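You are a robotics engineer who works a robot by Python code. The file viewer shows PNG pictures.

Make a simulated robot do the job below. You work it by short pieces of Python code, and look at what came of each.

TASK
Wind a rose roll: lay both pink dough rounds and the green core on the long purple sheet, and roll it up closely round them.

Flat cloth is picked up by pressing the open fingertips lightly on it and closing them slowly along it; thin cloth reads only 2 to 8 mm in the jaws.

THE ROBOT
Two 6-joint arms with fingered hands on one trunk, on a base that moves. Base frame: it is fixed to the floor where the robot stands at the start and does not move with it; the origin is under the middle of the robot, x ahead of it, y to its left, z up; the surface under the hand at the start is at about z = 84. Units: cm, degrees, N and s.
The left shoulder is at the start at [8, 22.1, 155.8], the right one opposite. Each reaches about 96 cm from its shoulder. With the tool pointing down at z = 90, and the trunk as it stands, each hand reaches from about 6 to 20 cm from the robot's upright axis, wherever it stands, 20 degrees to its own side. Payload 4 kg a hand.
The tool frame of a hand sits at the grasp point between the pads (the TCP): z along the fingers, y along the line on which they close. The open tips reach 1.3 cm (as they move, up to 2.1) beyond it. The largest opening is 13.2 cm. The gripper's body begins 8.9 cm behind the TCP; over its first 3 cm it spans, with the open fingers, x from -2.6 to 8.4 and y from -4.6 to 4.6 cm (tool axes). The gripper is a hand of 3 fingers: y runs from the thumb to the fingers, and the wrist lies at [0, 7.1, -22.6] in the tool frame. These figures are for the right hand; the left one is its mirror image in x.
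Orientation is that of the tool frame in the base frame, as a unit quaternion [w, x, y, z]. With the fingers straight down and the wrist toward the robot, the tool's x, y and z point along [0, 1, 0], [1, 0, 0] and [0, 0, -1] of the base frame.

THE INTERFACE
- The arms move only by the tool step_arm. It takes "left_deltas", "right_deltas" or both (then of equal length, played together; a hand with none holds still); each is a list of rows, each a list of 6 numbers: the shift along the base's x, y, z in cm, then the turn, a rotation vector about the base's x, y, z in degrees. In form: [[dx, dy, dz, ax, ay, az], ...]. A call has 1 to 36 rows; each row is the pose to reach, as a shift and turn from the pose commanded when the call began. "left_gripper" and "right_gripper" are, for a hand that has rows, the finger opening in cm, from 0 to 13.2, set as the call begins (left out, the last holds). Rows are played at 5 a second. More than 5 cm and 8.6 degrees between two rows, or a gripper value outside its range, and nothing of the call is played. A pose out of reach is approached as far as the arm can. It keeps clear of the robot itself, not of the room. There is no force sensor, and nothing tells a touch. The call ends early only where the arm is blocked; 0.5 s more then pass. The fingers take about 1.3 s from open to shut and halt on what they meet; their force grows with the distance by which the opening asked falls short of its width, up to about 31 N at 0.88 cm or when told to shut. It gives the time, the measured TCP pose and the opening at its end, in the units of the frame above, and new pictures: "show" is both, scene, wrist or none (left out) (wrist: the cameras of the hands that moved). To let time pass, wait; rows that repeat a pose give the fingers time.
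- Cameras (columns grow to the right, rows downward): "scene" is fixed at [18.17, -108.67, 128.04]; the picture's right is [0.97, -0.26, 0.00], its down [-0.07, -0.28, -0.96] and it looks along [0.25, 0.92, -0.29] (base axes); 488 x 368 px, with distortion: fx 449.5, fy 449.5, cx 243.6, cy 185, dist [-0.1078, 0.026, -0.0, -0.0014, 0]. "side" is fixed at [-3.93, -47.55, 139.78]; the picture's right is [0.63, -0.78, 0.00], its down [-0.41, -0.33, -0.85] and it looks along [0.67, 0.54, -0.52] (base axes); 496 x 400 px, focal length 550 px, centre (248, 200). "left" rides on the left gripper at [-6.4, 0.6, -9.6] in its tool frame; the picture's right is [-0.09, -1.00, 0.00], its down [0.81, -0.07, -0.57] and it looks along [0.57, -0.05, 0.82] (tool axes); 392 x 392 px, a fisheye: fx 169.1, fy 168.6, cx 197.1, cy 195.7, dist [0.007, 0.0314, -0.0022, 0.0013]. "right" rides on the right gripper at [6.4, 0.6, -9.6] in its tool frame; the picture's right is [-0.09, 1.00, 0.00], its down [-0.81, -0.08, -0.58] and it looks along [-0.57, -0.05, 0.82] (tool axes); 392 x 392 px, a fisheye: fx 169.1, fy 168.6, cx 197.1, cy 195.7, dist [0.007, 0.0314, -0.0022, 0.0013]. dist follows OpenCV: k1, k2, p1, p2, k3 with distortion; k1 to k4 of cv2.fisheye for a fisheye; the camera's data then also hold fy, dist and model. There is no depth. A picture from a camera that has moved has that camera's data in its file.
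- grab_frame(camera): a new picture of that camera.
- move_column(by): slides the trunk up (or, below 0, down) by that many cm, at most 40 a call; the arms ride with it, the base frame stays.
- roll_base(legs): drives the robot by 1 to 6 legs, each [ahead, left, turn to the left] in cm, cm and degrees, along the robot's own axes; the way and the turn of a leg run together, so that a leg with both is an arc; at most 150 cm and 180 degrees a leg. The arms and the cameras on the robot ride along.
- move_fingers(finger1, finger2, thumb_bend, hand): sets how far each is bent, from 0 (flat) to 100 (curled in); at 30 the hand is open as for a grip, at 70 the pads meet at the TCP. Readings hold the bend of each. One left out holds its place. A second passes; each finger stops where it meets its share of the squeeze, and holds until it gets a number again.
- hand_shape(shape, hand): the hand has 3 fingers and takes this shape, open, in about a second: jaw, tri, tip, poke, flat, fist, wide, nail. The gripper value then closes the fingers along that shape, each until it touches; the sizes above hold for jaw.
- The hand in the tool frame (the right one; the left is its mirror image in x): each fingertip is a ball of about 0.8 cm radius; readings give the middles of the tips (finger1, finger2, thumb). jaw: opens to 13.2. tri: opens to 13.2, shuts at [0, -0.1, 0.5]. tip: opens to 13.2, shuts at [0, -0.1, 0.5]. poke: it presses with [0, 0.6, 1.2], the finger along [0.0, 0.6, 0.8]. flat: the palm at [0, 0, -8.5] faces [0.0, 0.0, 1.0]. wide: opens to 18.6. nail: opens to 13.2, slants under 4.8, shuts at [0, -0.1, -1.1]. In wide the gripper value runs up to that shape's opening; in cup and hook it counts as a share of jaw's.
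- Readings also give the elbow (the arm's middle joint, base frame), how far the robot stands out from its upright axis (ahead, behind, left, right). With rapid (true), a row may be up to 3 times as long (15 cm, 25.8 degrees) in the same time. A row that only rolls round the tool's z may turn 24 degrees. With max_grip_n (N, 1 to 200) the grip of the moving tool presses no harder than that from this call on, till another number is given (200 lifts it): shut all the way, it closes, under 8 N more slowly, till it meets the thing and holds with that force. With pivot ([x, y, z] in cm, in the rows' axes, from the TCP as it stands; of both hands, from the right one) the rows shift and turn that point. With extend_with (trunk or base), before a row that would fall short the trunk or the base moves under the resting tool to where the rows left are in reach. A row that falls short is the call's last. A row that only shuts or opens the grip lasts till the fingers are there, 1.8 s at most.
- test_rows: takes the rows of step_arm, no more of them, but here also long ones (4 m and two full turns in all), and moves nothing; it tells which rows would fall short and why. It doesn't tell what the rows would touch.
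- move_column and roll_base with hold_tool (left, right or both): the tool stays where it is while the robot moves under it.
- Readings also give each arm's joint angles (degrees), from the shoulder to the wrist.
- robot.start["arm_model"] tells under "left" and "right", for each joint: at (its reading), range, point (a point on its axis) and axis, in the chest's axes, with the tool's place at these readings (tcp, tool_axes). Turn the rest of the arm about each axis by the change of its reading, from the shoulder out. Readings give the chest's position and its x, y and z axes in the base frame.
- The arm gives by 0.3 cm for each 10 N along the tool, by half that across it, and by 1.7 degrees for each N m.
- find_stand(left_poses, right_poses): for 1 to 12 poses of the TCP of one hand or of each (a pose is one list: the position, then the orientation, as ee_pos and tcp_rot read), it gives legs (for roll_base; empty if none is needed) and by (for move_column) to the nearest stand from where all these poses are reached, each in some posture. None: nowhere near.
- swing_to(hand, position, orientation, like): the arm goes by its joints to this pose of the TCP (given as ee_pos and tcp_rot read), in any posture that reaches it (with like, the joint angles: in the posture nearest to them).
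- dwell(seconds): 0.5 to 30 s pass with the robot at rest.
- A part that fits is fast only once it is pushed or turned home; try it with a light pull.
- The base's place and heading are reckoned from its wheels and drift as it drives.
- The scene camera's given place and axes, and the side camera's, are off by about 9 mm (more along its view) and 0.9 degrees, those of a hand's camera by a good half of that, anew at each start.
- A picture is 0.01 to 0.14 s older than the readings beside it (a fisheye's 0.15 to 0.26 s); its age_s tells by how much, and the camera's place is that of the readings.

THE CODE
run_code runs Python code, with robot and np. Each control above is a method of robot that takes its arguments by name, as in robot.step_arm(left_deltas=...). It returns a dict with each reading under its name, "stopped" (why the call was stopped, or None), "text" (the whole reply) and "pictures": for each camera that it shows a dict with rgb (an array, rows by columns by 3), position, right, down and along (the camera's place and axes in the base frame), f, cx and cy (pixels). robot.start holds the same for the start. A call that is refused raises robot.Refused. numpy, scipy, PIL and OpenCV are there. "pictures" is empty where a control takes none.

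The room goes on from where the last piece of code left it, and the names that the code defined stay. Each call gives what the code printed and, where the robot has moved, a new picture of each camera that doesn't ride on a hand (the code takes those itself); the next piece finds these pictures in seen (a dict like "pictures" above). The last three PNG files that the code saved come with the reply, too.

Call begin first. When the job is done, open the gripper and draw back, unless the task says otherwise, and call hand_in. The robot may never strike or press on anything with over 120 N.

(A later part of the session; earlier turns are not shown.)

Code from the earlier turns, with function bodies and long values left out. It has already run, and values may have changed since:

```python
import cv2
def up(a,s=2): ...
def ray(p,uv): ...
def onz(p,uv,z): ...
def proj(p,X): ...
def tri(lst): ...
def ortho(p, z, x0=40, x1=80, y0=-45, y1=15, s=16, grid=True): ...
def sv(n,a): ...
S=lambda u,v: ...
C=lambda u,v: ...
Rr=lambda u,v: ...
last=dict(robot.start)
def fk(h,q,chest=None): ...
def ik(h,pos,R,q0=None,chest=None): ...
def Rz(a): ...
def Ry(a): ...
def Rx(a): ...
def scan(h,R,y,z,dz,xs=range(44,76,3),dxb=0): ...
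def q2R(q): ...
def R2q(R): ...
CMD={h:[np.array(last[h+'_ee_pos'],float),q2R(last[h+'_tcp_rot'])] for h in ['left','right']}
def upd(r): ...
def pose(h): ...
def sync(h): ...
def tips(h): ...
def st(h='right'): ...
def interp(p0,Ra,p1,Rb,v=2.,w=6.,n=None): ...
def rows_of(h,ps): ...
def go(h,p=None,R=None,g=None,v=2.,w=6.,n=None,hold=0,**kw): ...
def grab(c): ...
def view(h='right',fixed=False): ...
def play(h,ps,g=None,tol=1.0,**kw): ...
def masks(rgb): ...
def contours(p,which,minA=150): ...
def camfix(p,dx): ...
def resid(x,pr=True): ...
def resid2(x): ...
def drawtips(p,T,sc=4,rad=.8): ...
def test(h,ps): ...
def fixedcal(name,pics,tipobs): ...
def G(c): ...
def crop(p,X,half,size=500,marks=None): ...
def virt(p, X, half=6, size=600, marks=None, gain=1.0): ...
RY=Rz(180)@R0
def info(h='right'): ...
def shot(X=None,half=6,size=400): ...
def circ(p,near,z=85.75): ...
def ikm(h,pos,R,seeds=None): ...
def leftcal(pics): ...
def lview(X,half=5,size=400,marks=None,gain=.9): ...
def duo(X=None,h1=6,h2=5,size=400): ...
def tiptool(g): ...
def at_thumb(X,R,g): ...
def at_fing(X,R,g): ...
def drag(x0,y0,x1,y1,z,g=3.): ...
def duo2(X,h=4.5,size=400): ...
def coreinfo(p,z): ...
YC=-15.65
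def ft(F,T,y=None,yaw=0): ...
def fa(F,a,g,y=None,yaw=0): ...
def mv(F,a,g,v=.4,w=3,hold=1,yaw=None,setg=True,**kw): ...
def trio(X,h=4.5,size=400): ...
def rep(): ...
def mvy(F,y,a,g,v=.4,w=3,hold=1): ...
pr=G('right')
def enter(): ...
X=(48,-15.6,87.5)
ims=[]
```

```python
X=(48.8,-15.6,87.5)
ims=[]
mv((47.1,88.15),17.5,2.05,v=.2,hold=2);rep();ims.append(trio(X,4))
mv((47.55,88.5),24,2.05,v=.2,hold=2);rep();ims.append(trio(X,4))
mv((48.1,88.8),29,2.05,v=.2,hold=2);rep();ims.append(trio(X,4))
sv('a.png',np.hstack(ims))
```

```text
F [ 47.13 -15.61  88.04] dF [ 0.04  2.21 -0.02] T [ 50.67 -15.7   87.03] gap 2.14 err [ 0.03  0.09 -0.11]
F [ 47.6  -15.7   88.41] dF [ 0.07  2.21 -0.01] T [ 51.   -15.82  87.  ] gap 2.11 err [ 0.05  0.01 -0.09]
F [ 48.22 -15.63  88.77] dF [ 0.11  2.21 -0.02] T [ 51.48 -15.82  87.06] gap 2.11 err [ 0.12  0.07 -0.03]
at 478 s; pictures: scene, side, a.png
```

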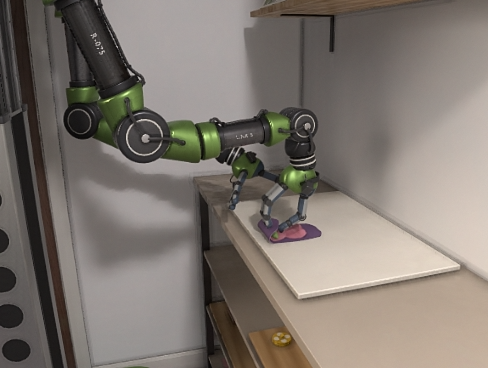

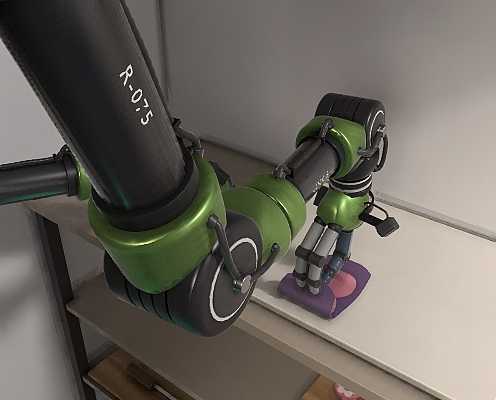

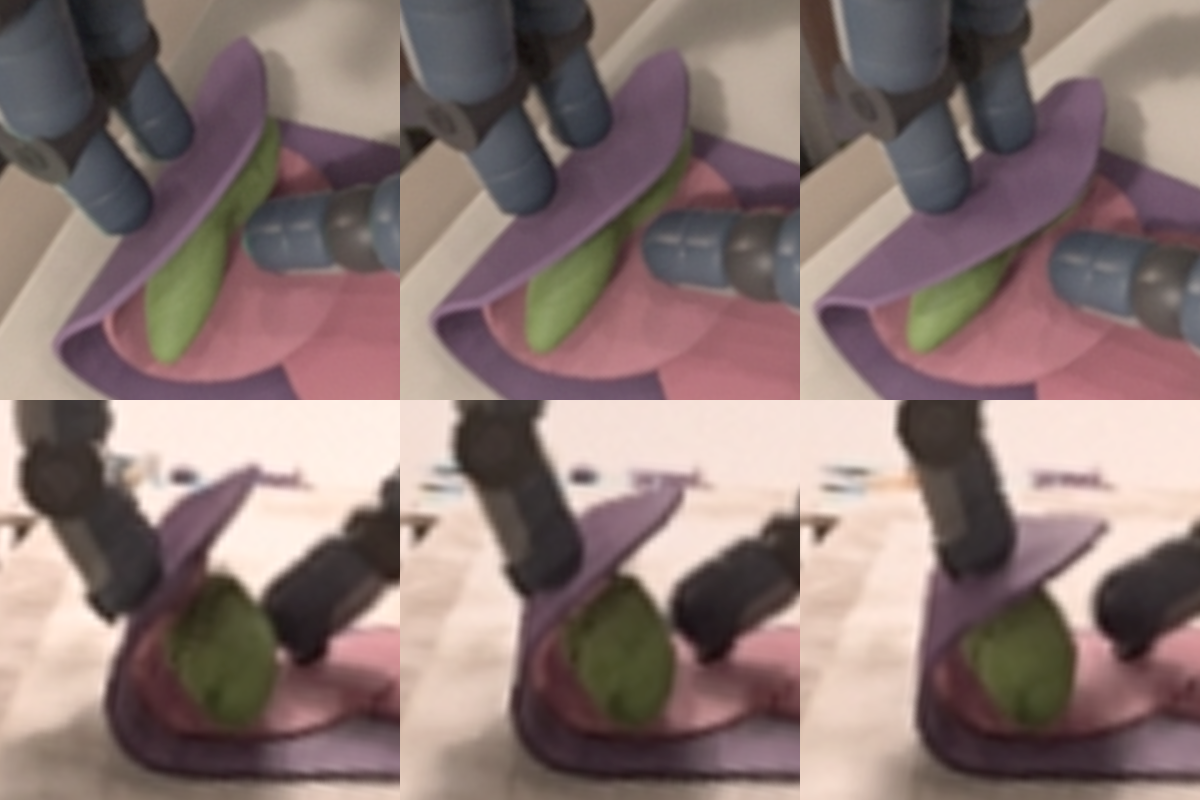

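```python
def gridmarks(y,x0,x1,z0=86,z1=90): return np.array([[x,y,z] for x in np.arange(x0,x1+.1,1) for z in np.arange(z0,z1+.1,1)])
def prof(y=-15.65,x0=44,x1=56,z0=84.5,z1=92,s=60,cam='left',p=None):
    p=p or G(cam)
    xs=np.arange(x0,x1,1/s);zs=np.arange(z1,z0,-1/s);Xg,Zg=np.meshgrid(xs,zs)
    uv=proj(p,np.c_[Xg.ravel(),np.full(Xg.size,y),Zg.ravel()]).astype(np.float32)
    im=cv2.remap(p['rgb'],uv[:,0].reshape(Xg.shape),uv[:,1].reshape(Xg.shape),cv2.INTER_CUBIC)
    im=np.clip(255*(im/255.)**(1/1.25),0,255).astype(np.uint8)
    for x in range(int(np.ceil(x0)),int(x1)+1):
        cv2.putText(im,str(x),(int((x-x0)*s)-8,14),0,.4,(0,0,255),1)
        for z in range(int(np.ceil(z0)),int(z1)+1):
            cv2.circle(im,(int((x-x0)*s),int((z1-z)*s)),1,(0,255,255),-1)
    for z in range(int(np.ceil(z0)),int(z1)+1): cv2.putText(im,str(z),(2,int((z1-z)*s)+4),0,.4,(0,0,255),1)
    T=tips('right')
    for t in [T[:2].mean(0),T[2]]: cv2.circle(im,(int((t[0]-x0)*s),int((z1-t[2])*s)),int(.8*s),(255,0,0),1)
    return im
mv((48.8,88.95),31,2.05,v=.2,hold=2);rep()
robot.dwell(seconds=.5)
pl=G('left');print(pl['position'])
sv('a.png',np.hstack([prof(p=pl),prof(y=-11,p=pl)]))
sv('b.png',np.hstack([shot(np.array([49.5,-15.6,87.5]),6,700),virt(G('scene'),(49.5,-15.6,87.5),6,700,gain=1.3)['rgb']]))
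```

```text
F [ 48.89 -15.77  89.03] dF [ 0.1   2.21 -0.03] T [ 52.09 -15.95  87.2 ] gap 2.11 err [ 0.09 -0.06  0.07]
[47.53  5.02 92.  ]
at 480 s; pictures: scene, side, a.png, b.png
```

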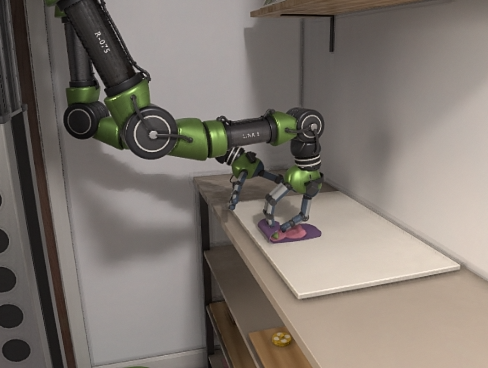

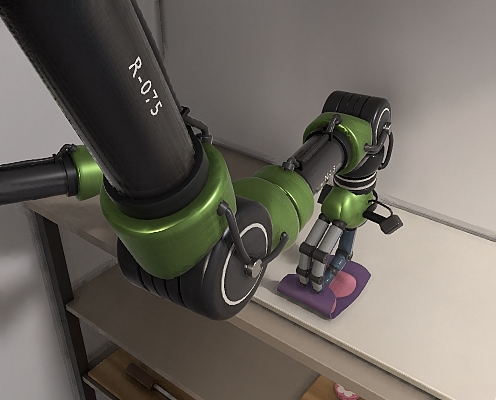

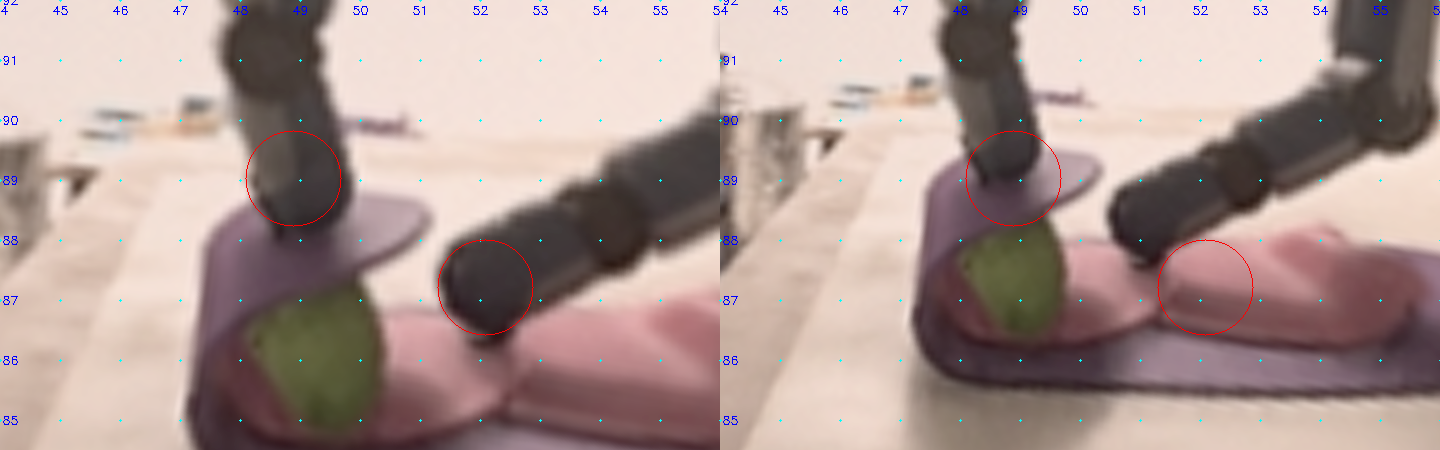

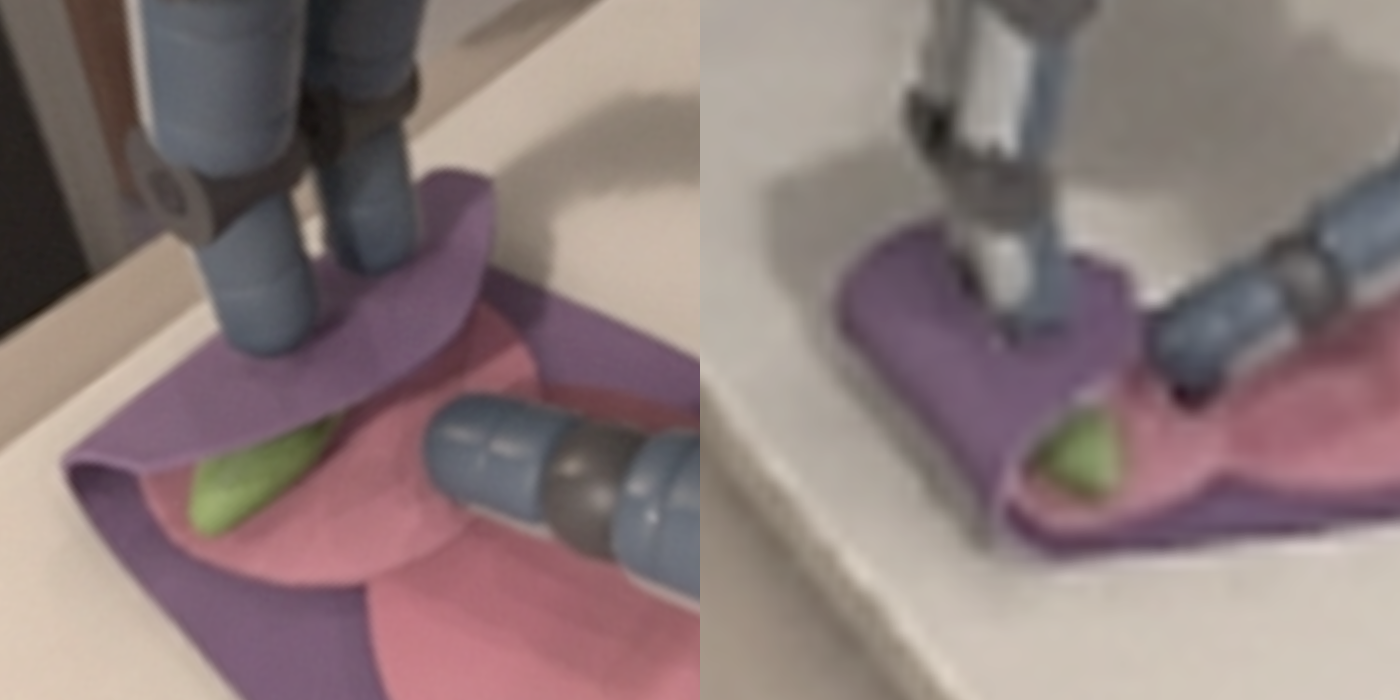

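```python
CUR=dict(F=np.array([48.8,88.95]),a=31.,g=2.05)
def to(F=None,a=None,g=None,v=.2,w=3,hold=1):
    F0,a0,g0=CUR['F'],CUR['a'],CUR['g']
    F=F0 if F is None else np.array(F,float);a=a0 if a is None else a;g=g0 if g is None else g
    n=max(1,int(abs(g-g0)/.32))
    for k in range(1,n+1):
        s=k/n;Fk=F0+(F-F0)*s;ak=a0+(a-a0)*s;gk=g0+(g-g0)*s
        mv(Fk,ak,gk,v=v,w=w,hold=hold if k==n else 0,setg=abs(g-g0)>1e-6)
        CUR.update(F=Fk,a=ak,g=gk)
def toFT(F,T,**kw):
    _,_,g,a=ft(F,T)
    if abs(g-CUR['g'])<.3: g=CUR['g'] if abs(g-CUR['g'])<.15 else CUR['g']+np.sign(g-CUR['g'])*.31
    to(F,a,g,**kw)
def look(xc,w=4.5,s=44):
    robot.dwell(seconds=.5)
    a=prof(x0=xc-w,x1=xc+w,z0=84.3,z1=91.3,s=s)
    b=shot(np.array([xc,-15.6,87.3]),5.5,a.shape[1])
    return np.vstack([b,a])
ims=[]
to((49.0,88.95),20,2.7);rep();ims.append(look(50.3))
to((49.1,88.95),-3,2.7);rep();ims.append(look(50.3))
to((49.1,88.95),-8,1.35);rep();ims.append(look(50.3))
sv('a.png',np.hstack(ims))
```

```text
F [ 48.97 -15.7   88.96] dF [0.23 2.4  0.03] T [ 53.11 -15.74  87.46] gap 2.79 err [-0.05 -0.03 -0.04]
F [ 49.14 -15.59  89.11] dF [0.15 2.41 0.11] T [ 53.54 -15.53  89.36] gap 2.81 err [0.04 0.08 0.11]
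F [ 49.04 -15.73  88.96] dF [-0.02  2.48  0.1 ] T [ 52.13 -15.75  89.46] gap 1.44 err [-0.06 -0.09 -0.01]
at 489 s; pictures: scene, side, a.png
```

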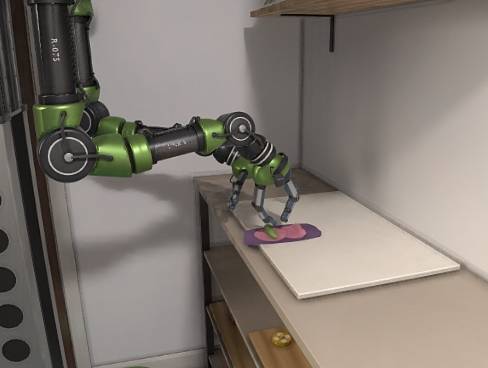

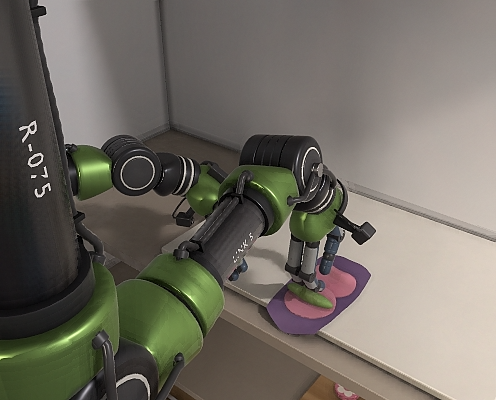

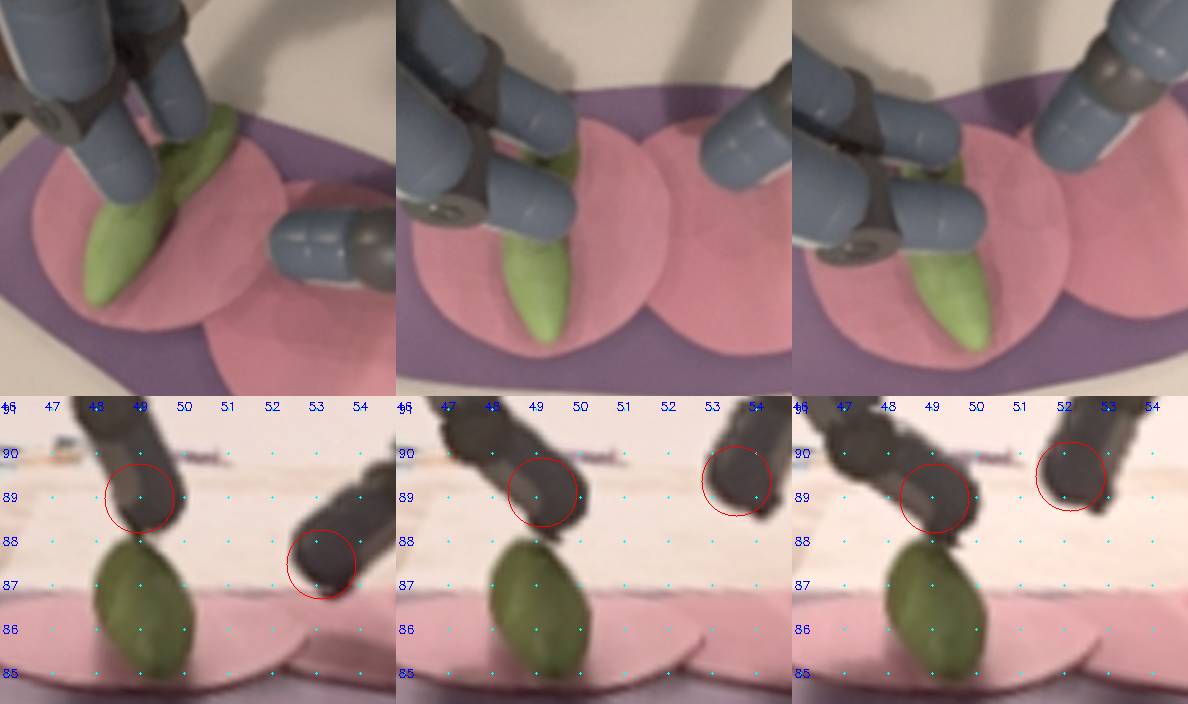

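```python
to((49.1,92),-8,v=.6)
go('right',(50,-15.5,93),Rz(-3)@Ry(-10)@RY,g=12,hold=4)
pr=G('right');print(coreinfo(pr,87.0))
sv('b.png',np.hstack([ortho(pr,85.8,39,64,-25,-6,s=32),ortho(pr,87,39,64,-25,-6,s=32)]))
go('right',g=3,hold=4)
for kw in [dict(thumb_bend=66),dict(thumb_bend=70.5),dict(finger1=66,finger2=66),dict(thumb_bend=75),dict(finger1=55.5,finger2=55.5),dict(thumb_bend=80),dict(thumb_bend=50),dict(finger1=56.5,finger2=56.5)]:
    r=upd(robot.move_fingers(hand='right',**kw));print(kw,r['t'],r['right_bend'],r['right_fingertips'])
go('right',(50,-15.5,93.5),hold=1);print(last['right_bend'],last['right_fingertips'],last['right_shape'])
```

```text
[ 48.52 -15.73   1.72   7.95 178.11]
{'thumb_bend': 66} 496.1 [61.0, 61.0, 66.0] [[1.16, 2.27, 0.42], [-1.22, 2.28, 0.49], [-0.01, -1.77, 0.57]]
{'thumb_bend': 70.5} 497.6 [61.0, 61.0, 68.0] [[1.16, 2.27, 0.42], [-1.22, 2.28, 0.49], [-0.01, -1.27, 0.39]]
{'finger1': 66, 'finger2': 66} 499.0 [63.0, 63.0, 70.0] [[1.18, 2.05, 0.54], [-1.18, 2.05, 0.55], [0.08, -0.93, 0.47]]
{'thumb_bend': 75} 500.5 [64.0, 64.0, 75.0] [[1.16, 1.63, 0.56], [-1.21, 1.73, 0.45], [0.01, -0.23, 0.04]]
{'finger1': 55.5, 'finger2': 55.5} 502.0 [62.0, 63.0, 75.0] [[1.18, 2.08, 0.51], [-1.19, 1.99, 0.42], [-0.04, -0.19, 0.0]]
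{'thumb_bend': 80} 503.5 [58.0, 60.0, 80.0] [[1.19, 2.8, 0.44], [-1.2, 2.31, 0.53], [-0.07, 0.45, -0.44]]
{'thumb_bend': 50} 505.0 [55.0, 58.0, 75.0] [[1.27, 3.19, 0.49], [-1.19, 2.68, 0.62], [-0.01, -0.53, 0.21]]
{'finger1': 56.5, 'finger2': 56.5} 506.5 [56.0, 56.0, 67.0] [[1.12, 3.11, 0.49], [-1.1, 3.16, 0.57], [-0.01, -1.22, 0.24]]
[56.0, 56.0, 65.0] [[1.12, 3.11, 0.49], [-1.1, 3.16, 0.57], [-0.01, -1.78, 0.41]] fingers
at 508 s; pictures: scene, side, b.png
```

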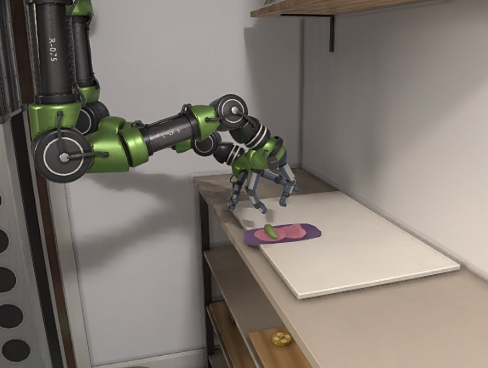

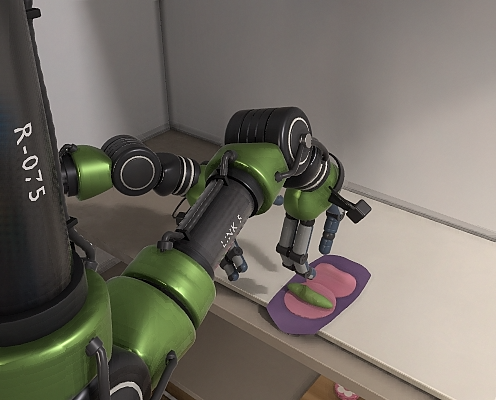

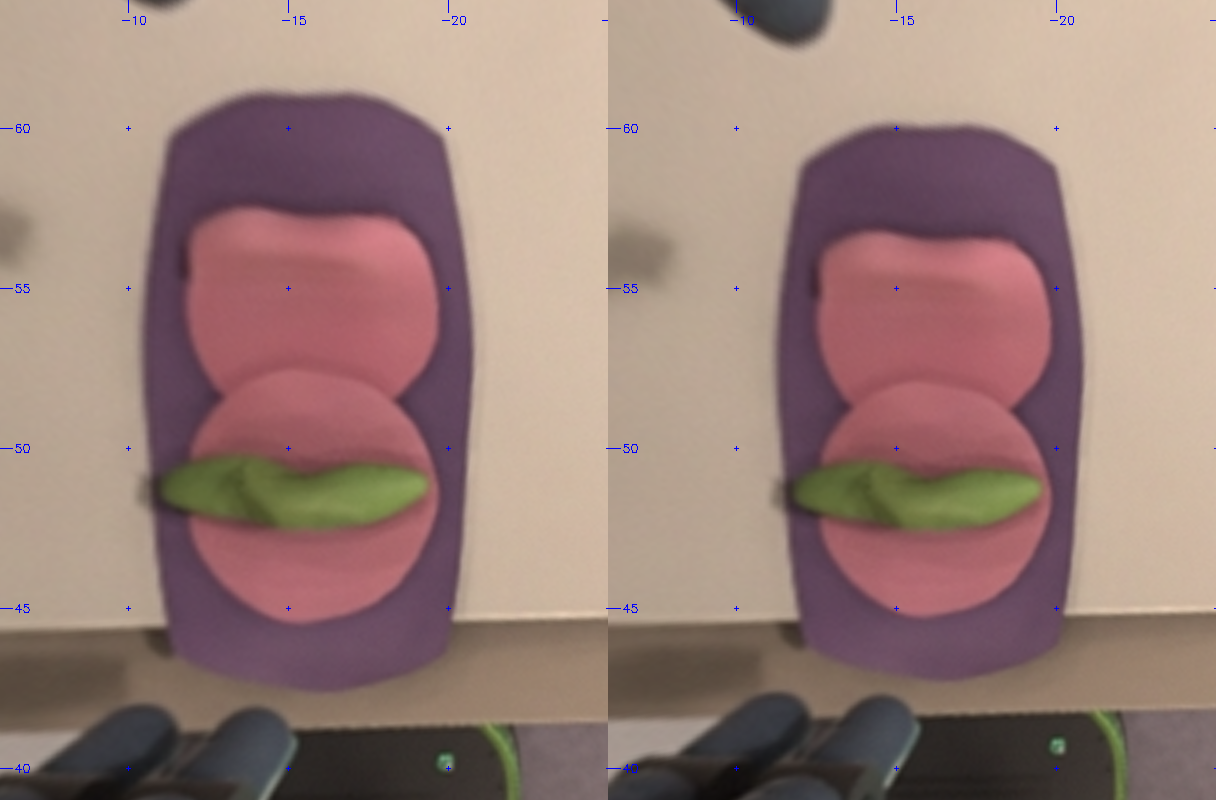

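```python
for N in [200,10]:
  go('right',g=3,hold=4,max_grip_n=N);print(N,last['right_bend'])
  for kw in [dict(thumb_bend=66),dict(thumb_bend=70.5),dict(finger1=66,finger2=66),dict(finger1=55.5,finger2=55.5),dict(thumb_bend=50),dict(finger1=56.5,finger2=56.5),dict(thumb_bend=64,finger1=64,finger2=64)]:
    r=upd(robot.move_fingers(hand='right',**kw));print(kw,r['t'],r['right_bend'],r['right_fingertips'])
```

```text
200 [61.0, 61.0, 61.0]
{'thumb_bend': 66} 509.6 [61.0, 61.0, 66.0] [[1.23, 2.3, 0.51], [-1.15, 2.24, 0.63], [-0.01, -1.61, 0.36]]
{'thumb_bend': 70.5} 510.5 [61.0, 61.0, 70.0] [[1.23, 2.3, 0.51], [-1.15, 2.24, 0.63], [0.06, -0.93, 0.39]]
{'finger1': 66, 'finger2': 66} 511.4 [66.0, 66.0, 70.0] [[1.14, 1.49, 0.46], [-1.18, 1.52, 0.49], [0.06, -0.93, 0.39]]
{'finger1': 55.5, 'finger2': 55.5} 512.3 [55.0, 55.0, 70.0] [[1.26, 3.21, 0.54], [-1.19, 3.21, 0.51], [0.06, -0.93, 0.39]]
{'thumb_bend': 50} 513.3 [55.0, 55.0, 50.0] [[1.22, 3.31, 0.55], [-1.19, 3.21, 0.51], [-0.04, -4.23, 0.42]]
{'finger1': 56.5, 'finger2': 56.5} 514.1 [56.0, 56.0, 50.0] [[1.24, 3.15, 0.44], [-1.19, 3.21, 0.51], [-0.04, -4.23, 0.42]]
{'thumb_bend': 64, 'finger1': 64, 'finger2': 64} 515.0 [64.0, 64.0, 64.0] [[1.17, 1.79, 0.48], [-1.21, 1.77, 0.63], [-0.03, -2.0, 0.39]]
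10 [61.0, 61.0, 61.0]
{'thumb_bend': 66} 517.0 [61.0, 61.0, 66.0] [[1.22, 2.24, 0.53], [-1.23, 2.23, 0.6], [-0.06, -1.61, 0.43]]
{'thumb_bend': 70.5} 517.9 [61.0, 61.0, 70.0] [[1.22, 2.24, 0.53], [-1.23, 2.23, 0.6], [0.11, -0.87, 0.33]]
{'finger1': 66, 'finger2': 66} 518.8 [66.0, 66.0, 70.0] [[1.25, 1.47, 0.48], [-1.24, 1.54, 0.56], [0.11, -0.87, 0.33]]
{'finger1': 55.5, 'finger2': 55.5} 520.3 [55.0, 56.0, 70.0] [[1.25, 3.14, 0.46], [-1.19, 3.23, 0.6], [0.11, -0.87, 0.33]]
{'thumb_bend': 50} 521.7 [55.0, 55.0, 57.0] [[1.15, 3.29, 0.47], [-1.19, 3.23, 0.6], [-0.02, -3.34, 0.48]]
{'finger1': 56.5, 'finger2': 56.5} 522.6 [56.0, 56.0, 50.0] [[1.22, 3.13, 0.48], [-1.19, 3.23, 0.6], [0.02, -4.22, 0.43]]
{'thumb_bend': 64, 'finger1': 64, 'finger2': 64} 523.9 [64.0, 64.0, 64.0] [[1.13, 1.8, 0.56], [-1.18, 1.78, 0.49], [0.02, -1.95, 0.36]]
at 524 s; pictures: scene, side
```

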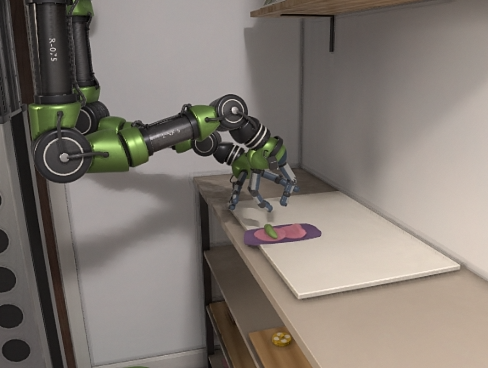

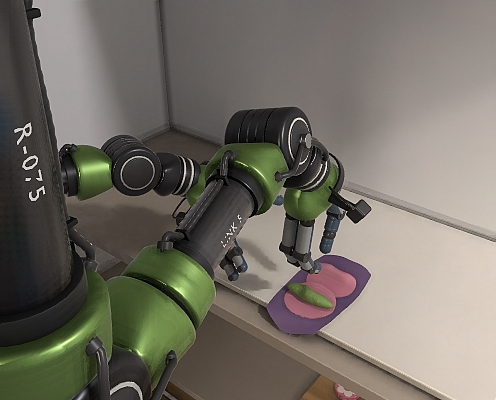

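```python
H=dict(bF=66.,bT=30.,a=-10.)
def yF(b): return 7.4-(b-30)*.1655
def yT(b): return -7.5+(b-30)*.1635
def off(d): return np.array([0,yF(H['bF']),.5]) if d=='F' else np.array([0,yT(H['bT']),.4])
def Rt(a): return Rz(-np.clip((a-10)/25*3.5,0,4))@Ry(a)@RY
def where(d):
    p,R=CMD['right'];return p+R@off(d)
def dig(bF=None,bT=None):
    kw={}
    if bF is not None: kw.update(finger1=float(bF),finger2=float(bF));H['bF']=bF
    if bT is not None: kw.update(thumb_bend=float(bT));H['bT']=bT
    upd(robot.move_fingers(hand='right',**kw))
def path(d,pts,v=.2,w=2.5,hold=1):
    # pts: (x,z,tilt[,y]) for the digit d
    cur=where(d);a0=H['a'];ps=[]
    for pt in pts:
        y=pt[3] if len(pt)>3 else YC
        X=np.array([pt[0],y,pt[1]],float);a=pt[2]
        n=max(1,int(np.ceil(max(np.linalg.norm(X-cur)/v,abs(a-a0)/w))))
        for k in range(1,n+1):
            s=k/n;R=Rt(a0+(a-a0)*s);ps.append((cur+(X-cur)*s-R@off(d),R))
        cur,a0=X,a
    H['a']=a0
    return play('right',ps+[ps[-1]]*hold)
go('right',g=3,hold=2,max_grip_n=200)
go('right',(50,-15.5,93.5),Rt(-10))
dig(66,30)
go('left',(52,2.5,90.8),hold=0)
path('F',[(41.5,89,-31,-13),(42,87.2,-31,-8.6)],v=1,w=3,hold=0)
path('F',[(43.6,85.6,-31,-8.6)],v=.5)
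path('F',[(43.65,84.7,-31,-8.6)],v=.25,hold=2);rep()
path('F',[(43.7,84.7,-31,-13.4),(43.7,84.72,-31)],v=.25);rep()
go('left',(52,-5,90.8),hold=2)
path('F',[(43.85,85.6,-29),(44.3,86.5,-22)],v=.25);rep();ims=[look(47)]
path('F',[(44.9,86.75,-12),(45.7,87.0,-6)],v=.25);rep();ims.append(look(47))
path('F',[(46.3,87.4,-5),(46.7,87.75,-5)]);rep();ims.append(look(48))
sv('a.png',np.hstack(ims))
```

```text
F [43.61 -8.63 84.72] dF [0.09 2.37 0.05] T [51.25 -8.62 89.36] gap 7.59 err [-0.01 -0.02  0.01]
F [ 43.65 -15.6   84.65] dF [ 0.13  2.39 -0.07] T [ 51.26 -15.63  89.38] gap 7.62 err [-0.04  0.04 -0.01]
F [ 44.13 -15.79  86.34] dF [0.02 2.38 0.12] T [ 52.44 -15.76  89.87] gap 7.55 err [-0.1  -0.14 -0.04]
F [ 45.52 -15.67  86.88] dF [0.07 2.38 0.09] T [ 54.48 -15.7   88.02] gap 7.55 err [-0.08 -0.03 -0.02]
F [ 46.79 -15.56  87.77] dF [0.07 2.38 0.11] T [ 55.77 -15.58  88.72] gap 7.55 err [0.19 0.08 0.12]
at 550 s; pictures: scene, side, a.png
```

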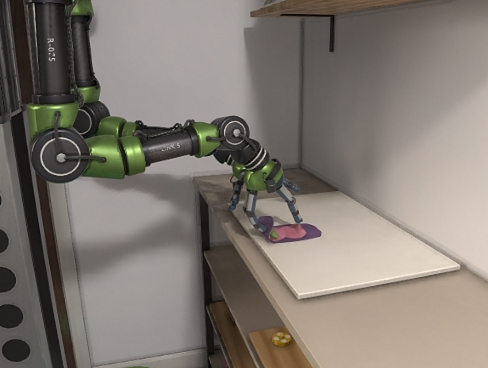

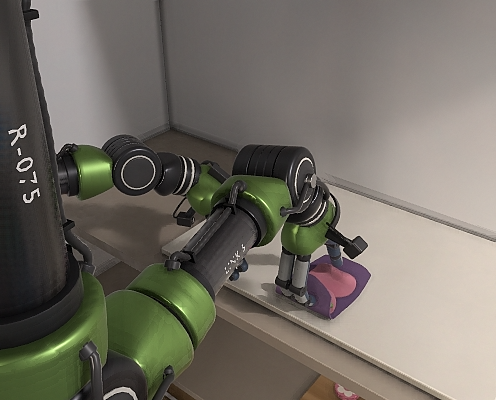

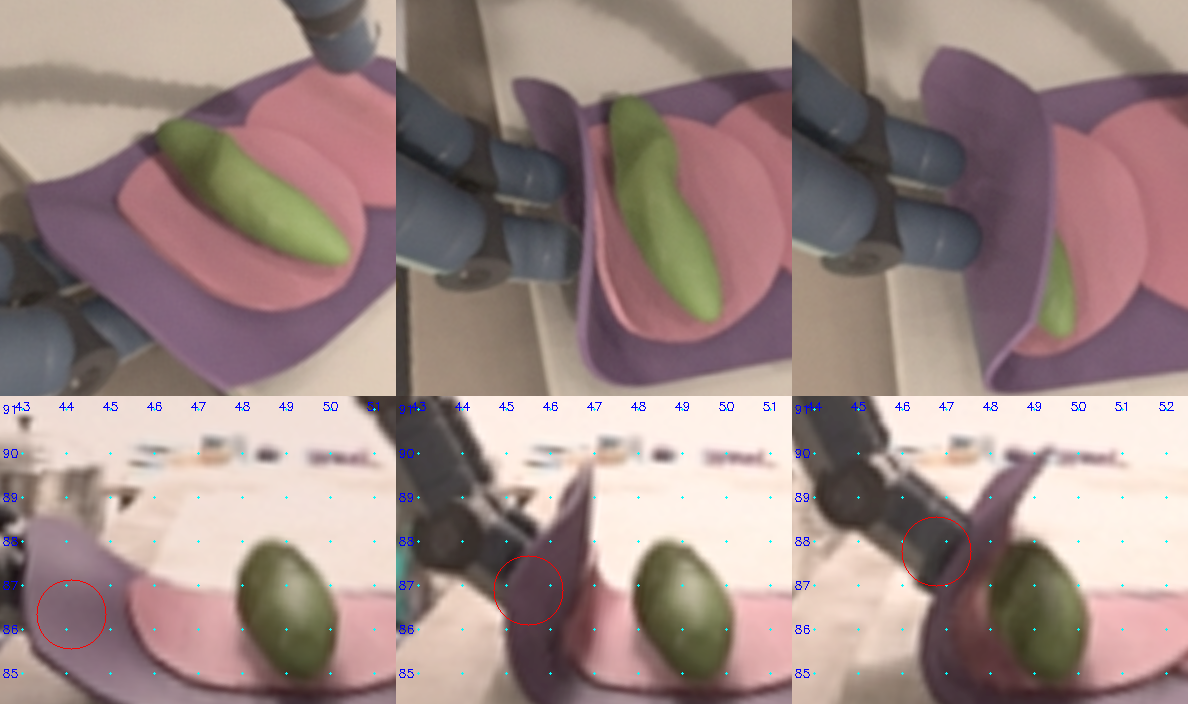

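```python
ims=[]
for pt in [(47.3,88.1,-8),(47.85,88.35,-12),(48.4,88.55,-16)]:
    path('F',[pt],v=.15,hold=2);rep();ims.append(look(49))
sv('a.png',np.hstack(ims))
```

```text
F [ 47.17 -15.65  87.99] dF [0.07 2.38 0.1 ] T [ 56.1  -15.69  89.37] gap 7.55 err [-0.03 -0.01 -0.02]
F [ 47.65 -15.7   88.27] dF [0.06 2.38 0.09] T [ 56.46 -15.74  90.3 ] gap 7.55 err [-0.11 -0.06  0.02]
F [ 48.29 -15.52  88.55] dF [0.05 2.38 0.12] T [ 56.93 -15.56  91.16] gap 7.55 err [-0.03  0.12  0.1 ]
at 556 s; pictures: scene, side, a.png
```

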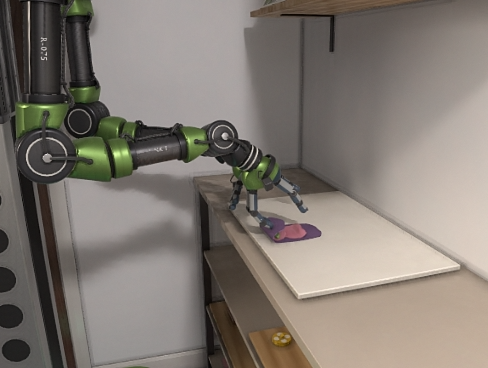

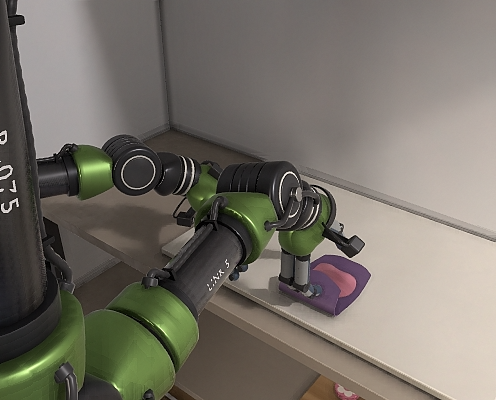

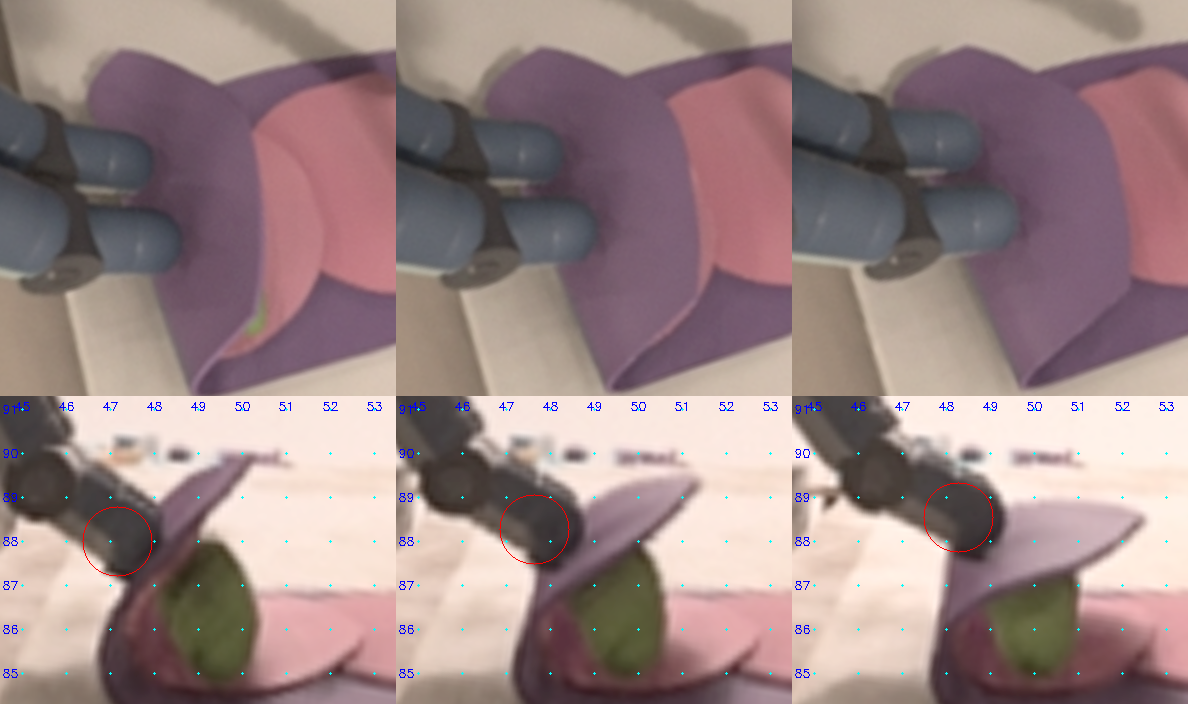

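```python
ims=[]
dig(bT=55);dig(bT=67.3);rep();ims.append(look(50))
path('F',[(48.6,88.55,0)],v=.15,w=2,hold=2);rep();ims.append(look(50))
path('F',[(48.75,88.55,12)],v=.15,w=2,hold=2);rep();ims.append(look(50))
sv('a.png',np.hstack(ims))
```

```text
F [ 48.3  -15.51  88.55] dF [0.06 2.38 0.11] T [ 51.02 -15.56  89.52] gap 1.6 err [-0.02  0.13  0.11]
F [ 48.65 -15.69  88.55] dF [0.09 2.38 0.09] T [ 51.53 -15.74  88.73] gap 1.6 err [ 0.16 -0.05  0.08]
F [ 48.69 -15.5   88.63] dF [0.1  2.38 0.08] T [ 51.55 -15.55  88.22] gap 1.6 err [0.07 0.15 0.14]
at 563 s; pictures: scene, side, a.png
```

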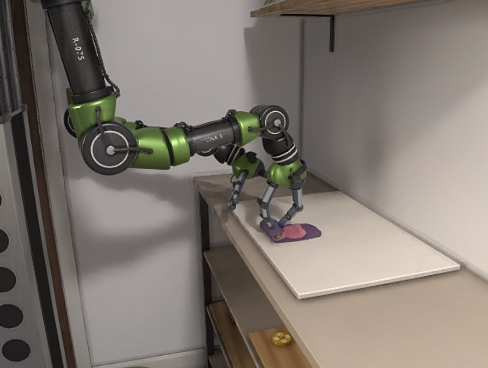

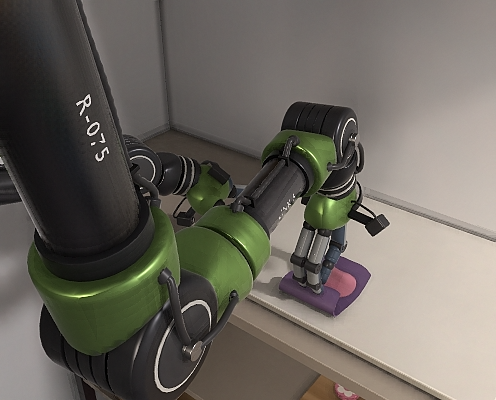

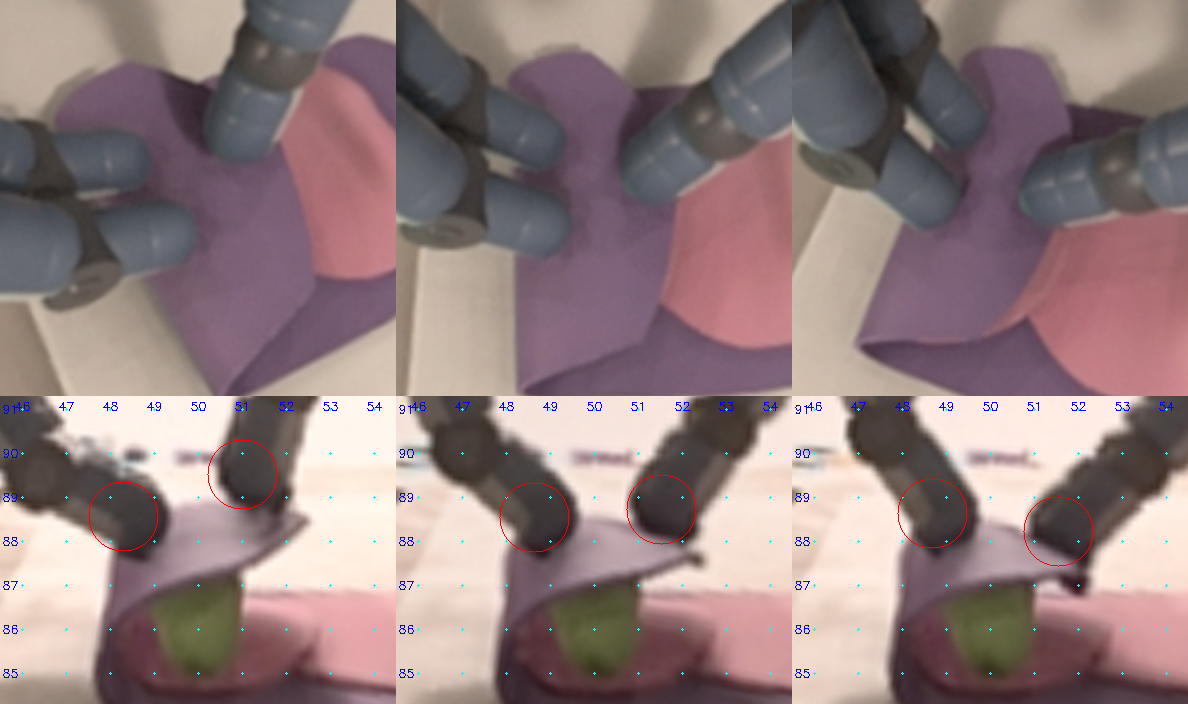

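```python
def big(xc):
    robot.dwell(seconds=.5);pl=G('left')
    a=np.hstack([prof(x0=xc-5,x1=xc+5,z0=84.3,z1=91.3,s=60,p=pl),prof(y=-11,x0=xc-5,x1=xc+5,z0=84.3,z1=91.3,s=60,p=pl)])
    b=np.hstack([shot(np.array([xc,-15.6,87.3]),7,600),virt(G('scene'),(xc,-15.6,87.3),6,600,gain=1.4)['rgb']])
    return np.vstack([b,a])
dig(bT=66)
path('F',[(48.8,88.55,21)],v=.15,w=2,hold=2);rep()
sv('a.png',big(50))
```

```text
F [ 48.75 -15.64  88.51] dF [0.17 2.38 0.06] T [ 51.77 -15.71  87.57] gap 1.77 err [ 0.09  0.   -0.  ]
at 566 s; pictures: scene, side, a.png
```

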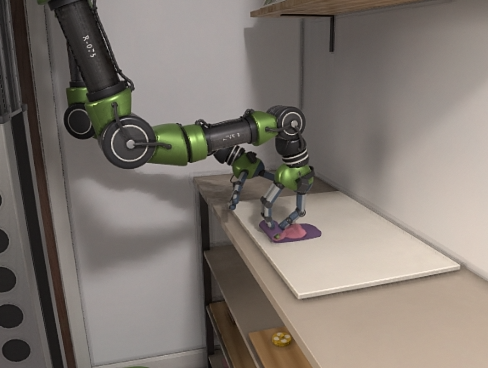

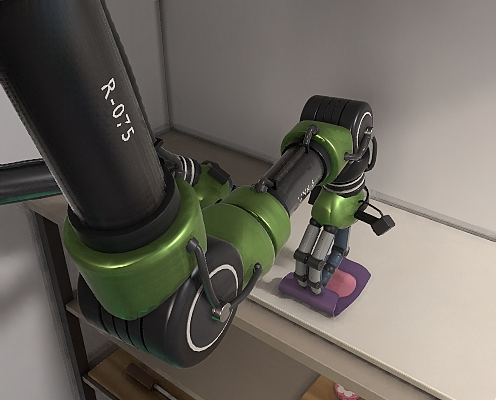

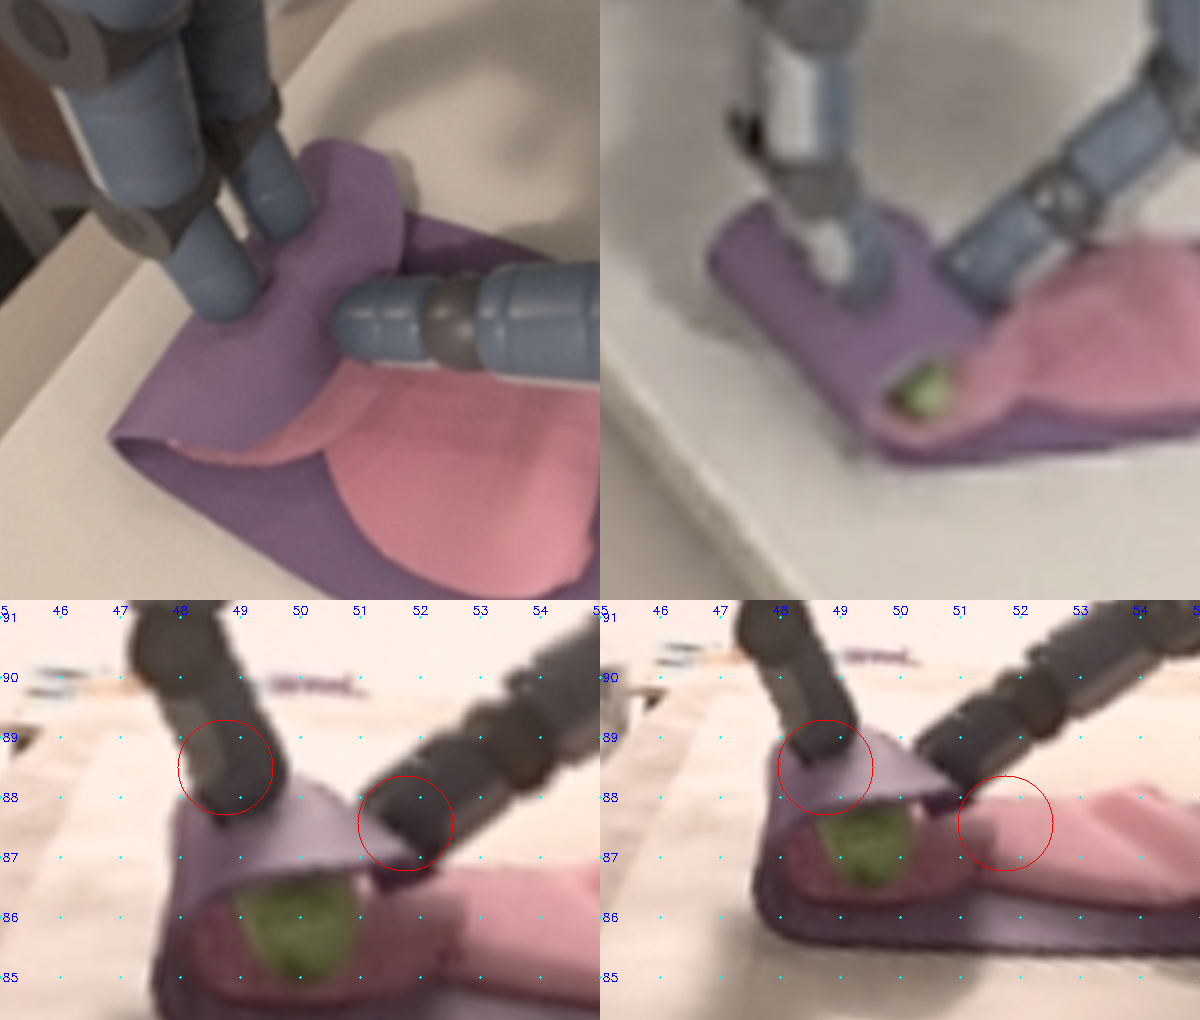

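```python
ims=[]
path('F',[(49.2,88.6,29)],v=.12,w=2,hold=2);rep();ims.append(look(50.5,4,50))
path('F',[(49.7,88.7,32)],v=.12,w=2,hold=2);rep();ims.append(look(50.5,4,50))
sv('a.png',np.hstack(ims))
```

```text
F [ 49.14 -15.69  88.68] dF [0.22 2.37 0.05] T [ 51.99 -15.82  87.33] gap 1.77 err [ 0.08 -0.06  0.1 ]
F [ 49.61 -15.44  88.59] dF [0.24 2.37 0.03] T [ 52.39 -15.59  87.1 ] gap 1.77 err [ 0.04  0.19 -0.09]
at 570 s; pictures: scene, side, a.png
```

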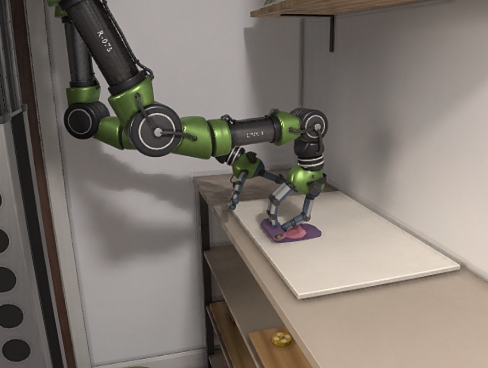

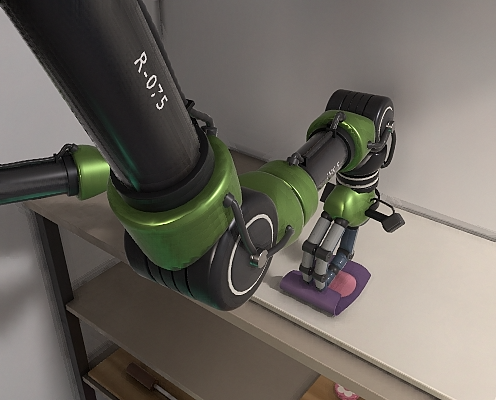

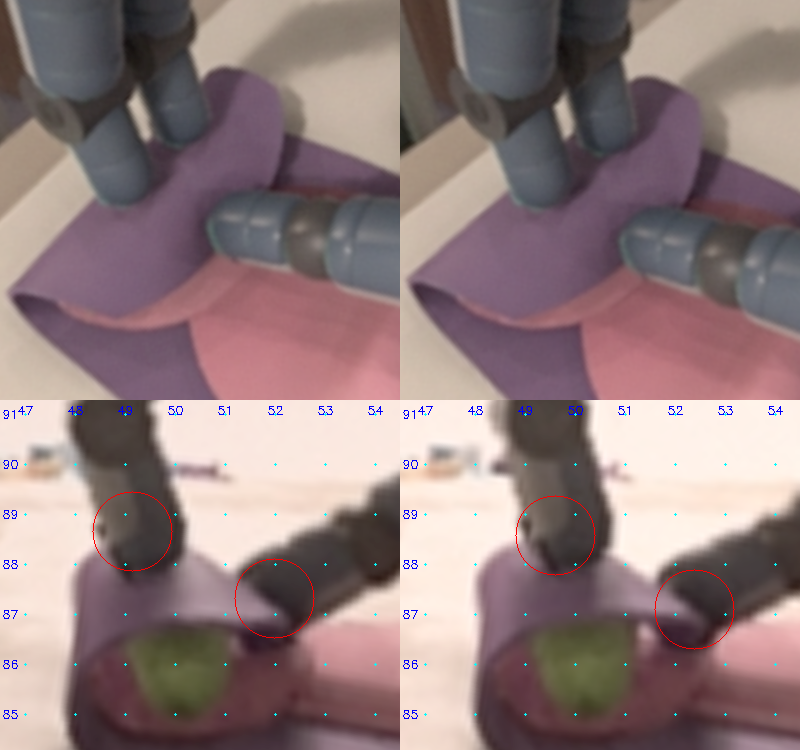

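```python
ims=[]
path('F',[(49.35,88.6,30)],v=.12,w=2,hold=1)
dig(bT=68.5);rep();ims.append(look(50.5,3.5,70))
path('F',[(49.45,88.6,37)],v=.12,w=1.5,hold=2);rep();ims.append(look(50.5,3.5,70))
sv('a.png',np.hstack(ims))
```

```text
F [ 49.16 -15.64  88.5 ] dF [0.23 2.37 0.04] T [ 51.66 -15.75  87.34] gap 1.42 err [-0.06 -0.01 -0.08]
F [ 49.37 -15.68  88.69] dF [0.27 2.37 0.02] T [ 51.71 -15.82  87.23] gap 1.42 err [ 0.06 -0.04  0.09]
at 574 s; pictures: scene, side, a.png
```

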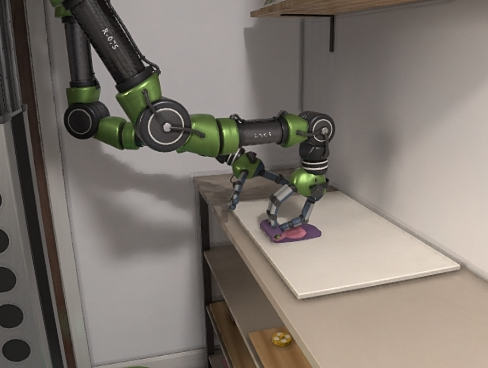

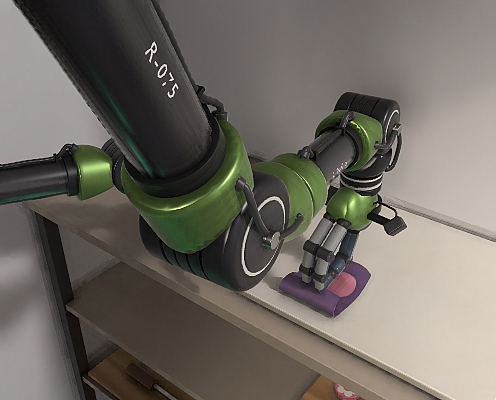

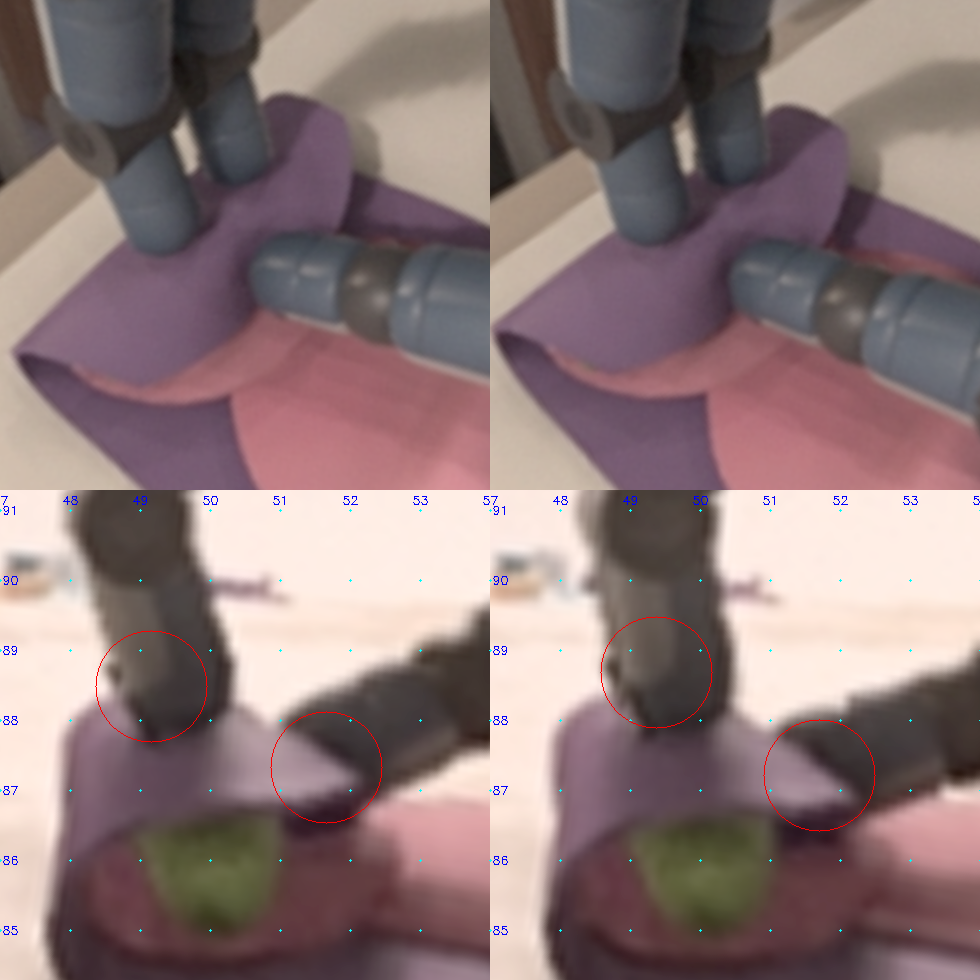

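```python
ims=[]
path('F',[(50.15,88.65,37)],v=.12,w=1.5,hold=2);rep();ims.append(look(51,3.5,70))
path('F',[(50.8,88.65,37)],v=.12,w=1.5,hold=1);rep();ims.append(look(51,3.5,70))
sv('a.png',np.hstack(ims))
```

```text
F [ 49.97 -15.5   88.6 ] dF [0.27 2.37 0.02] T [ 52.31 -15.64  87.14] gap 1.42 err [-0.04  0.14 -0.05]
F [ 50.63 -15.64  88.71] dF [0.27 2.37 0.02] T [ 52.97 -15.78  87.25] gap 1.44 err [-0.03 -0.    0.06]
at 579 s; pictures: scene, side, a.png
```

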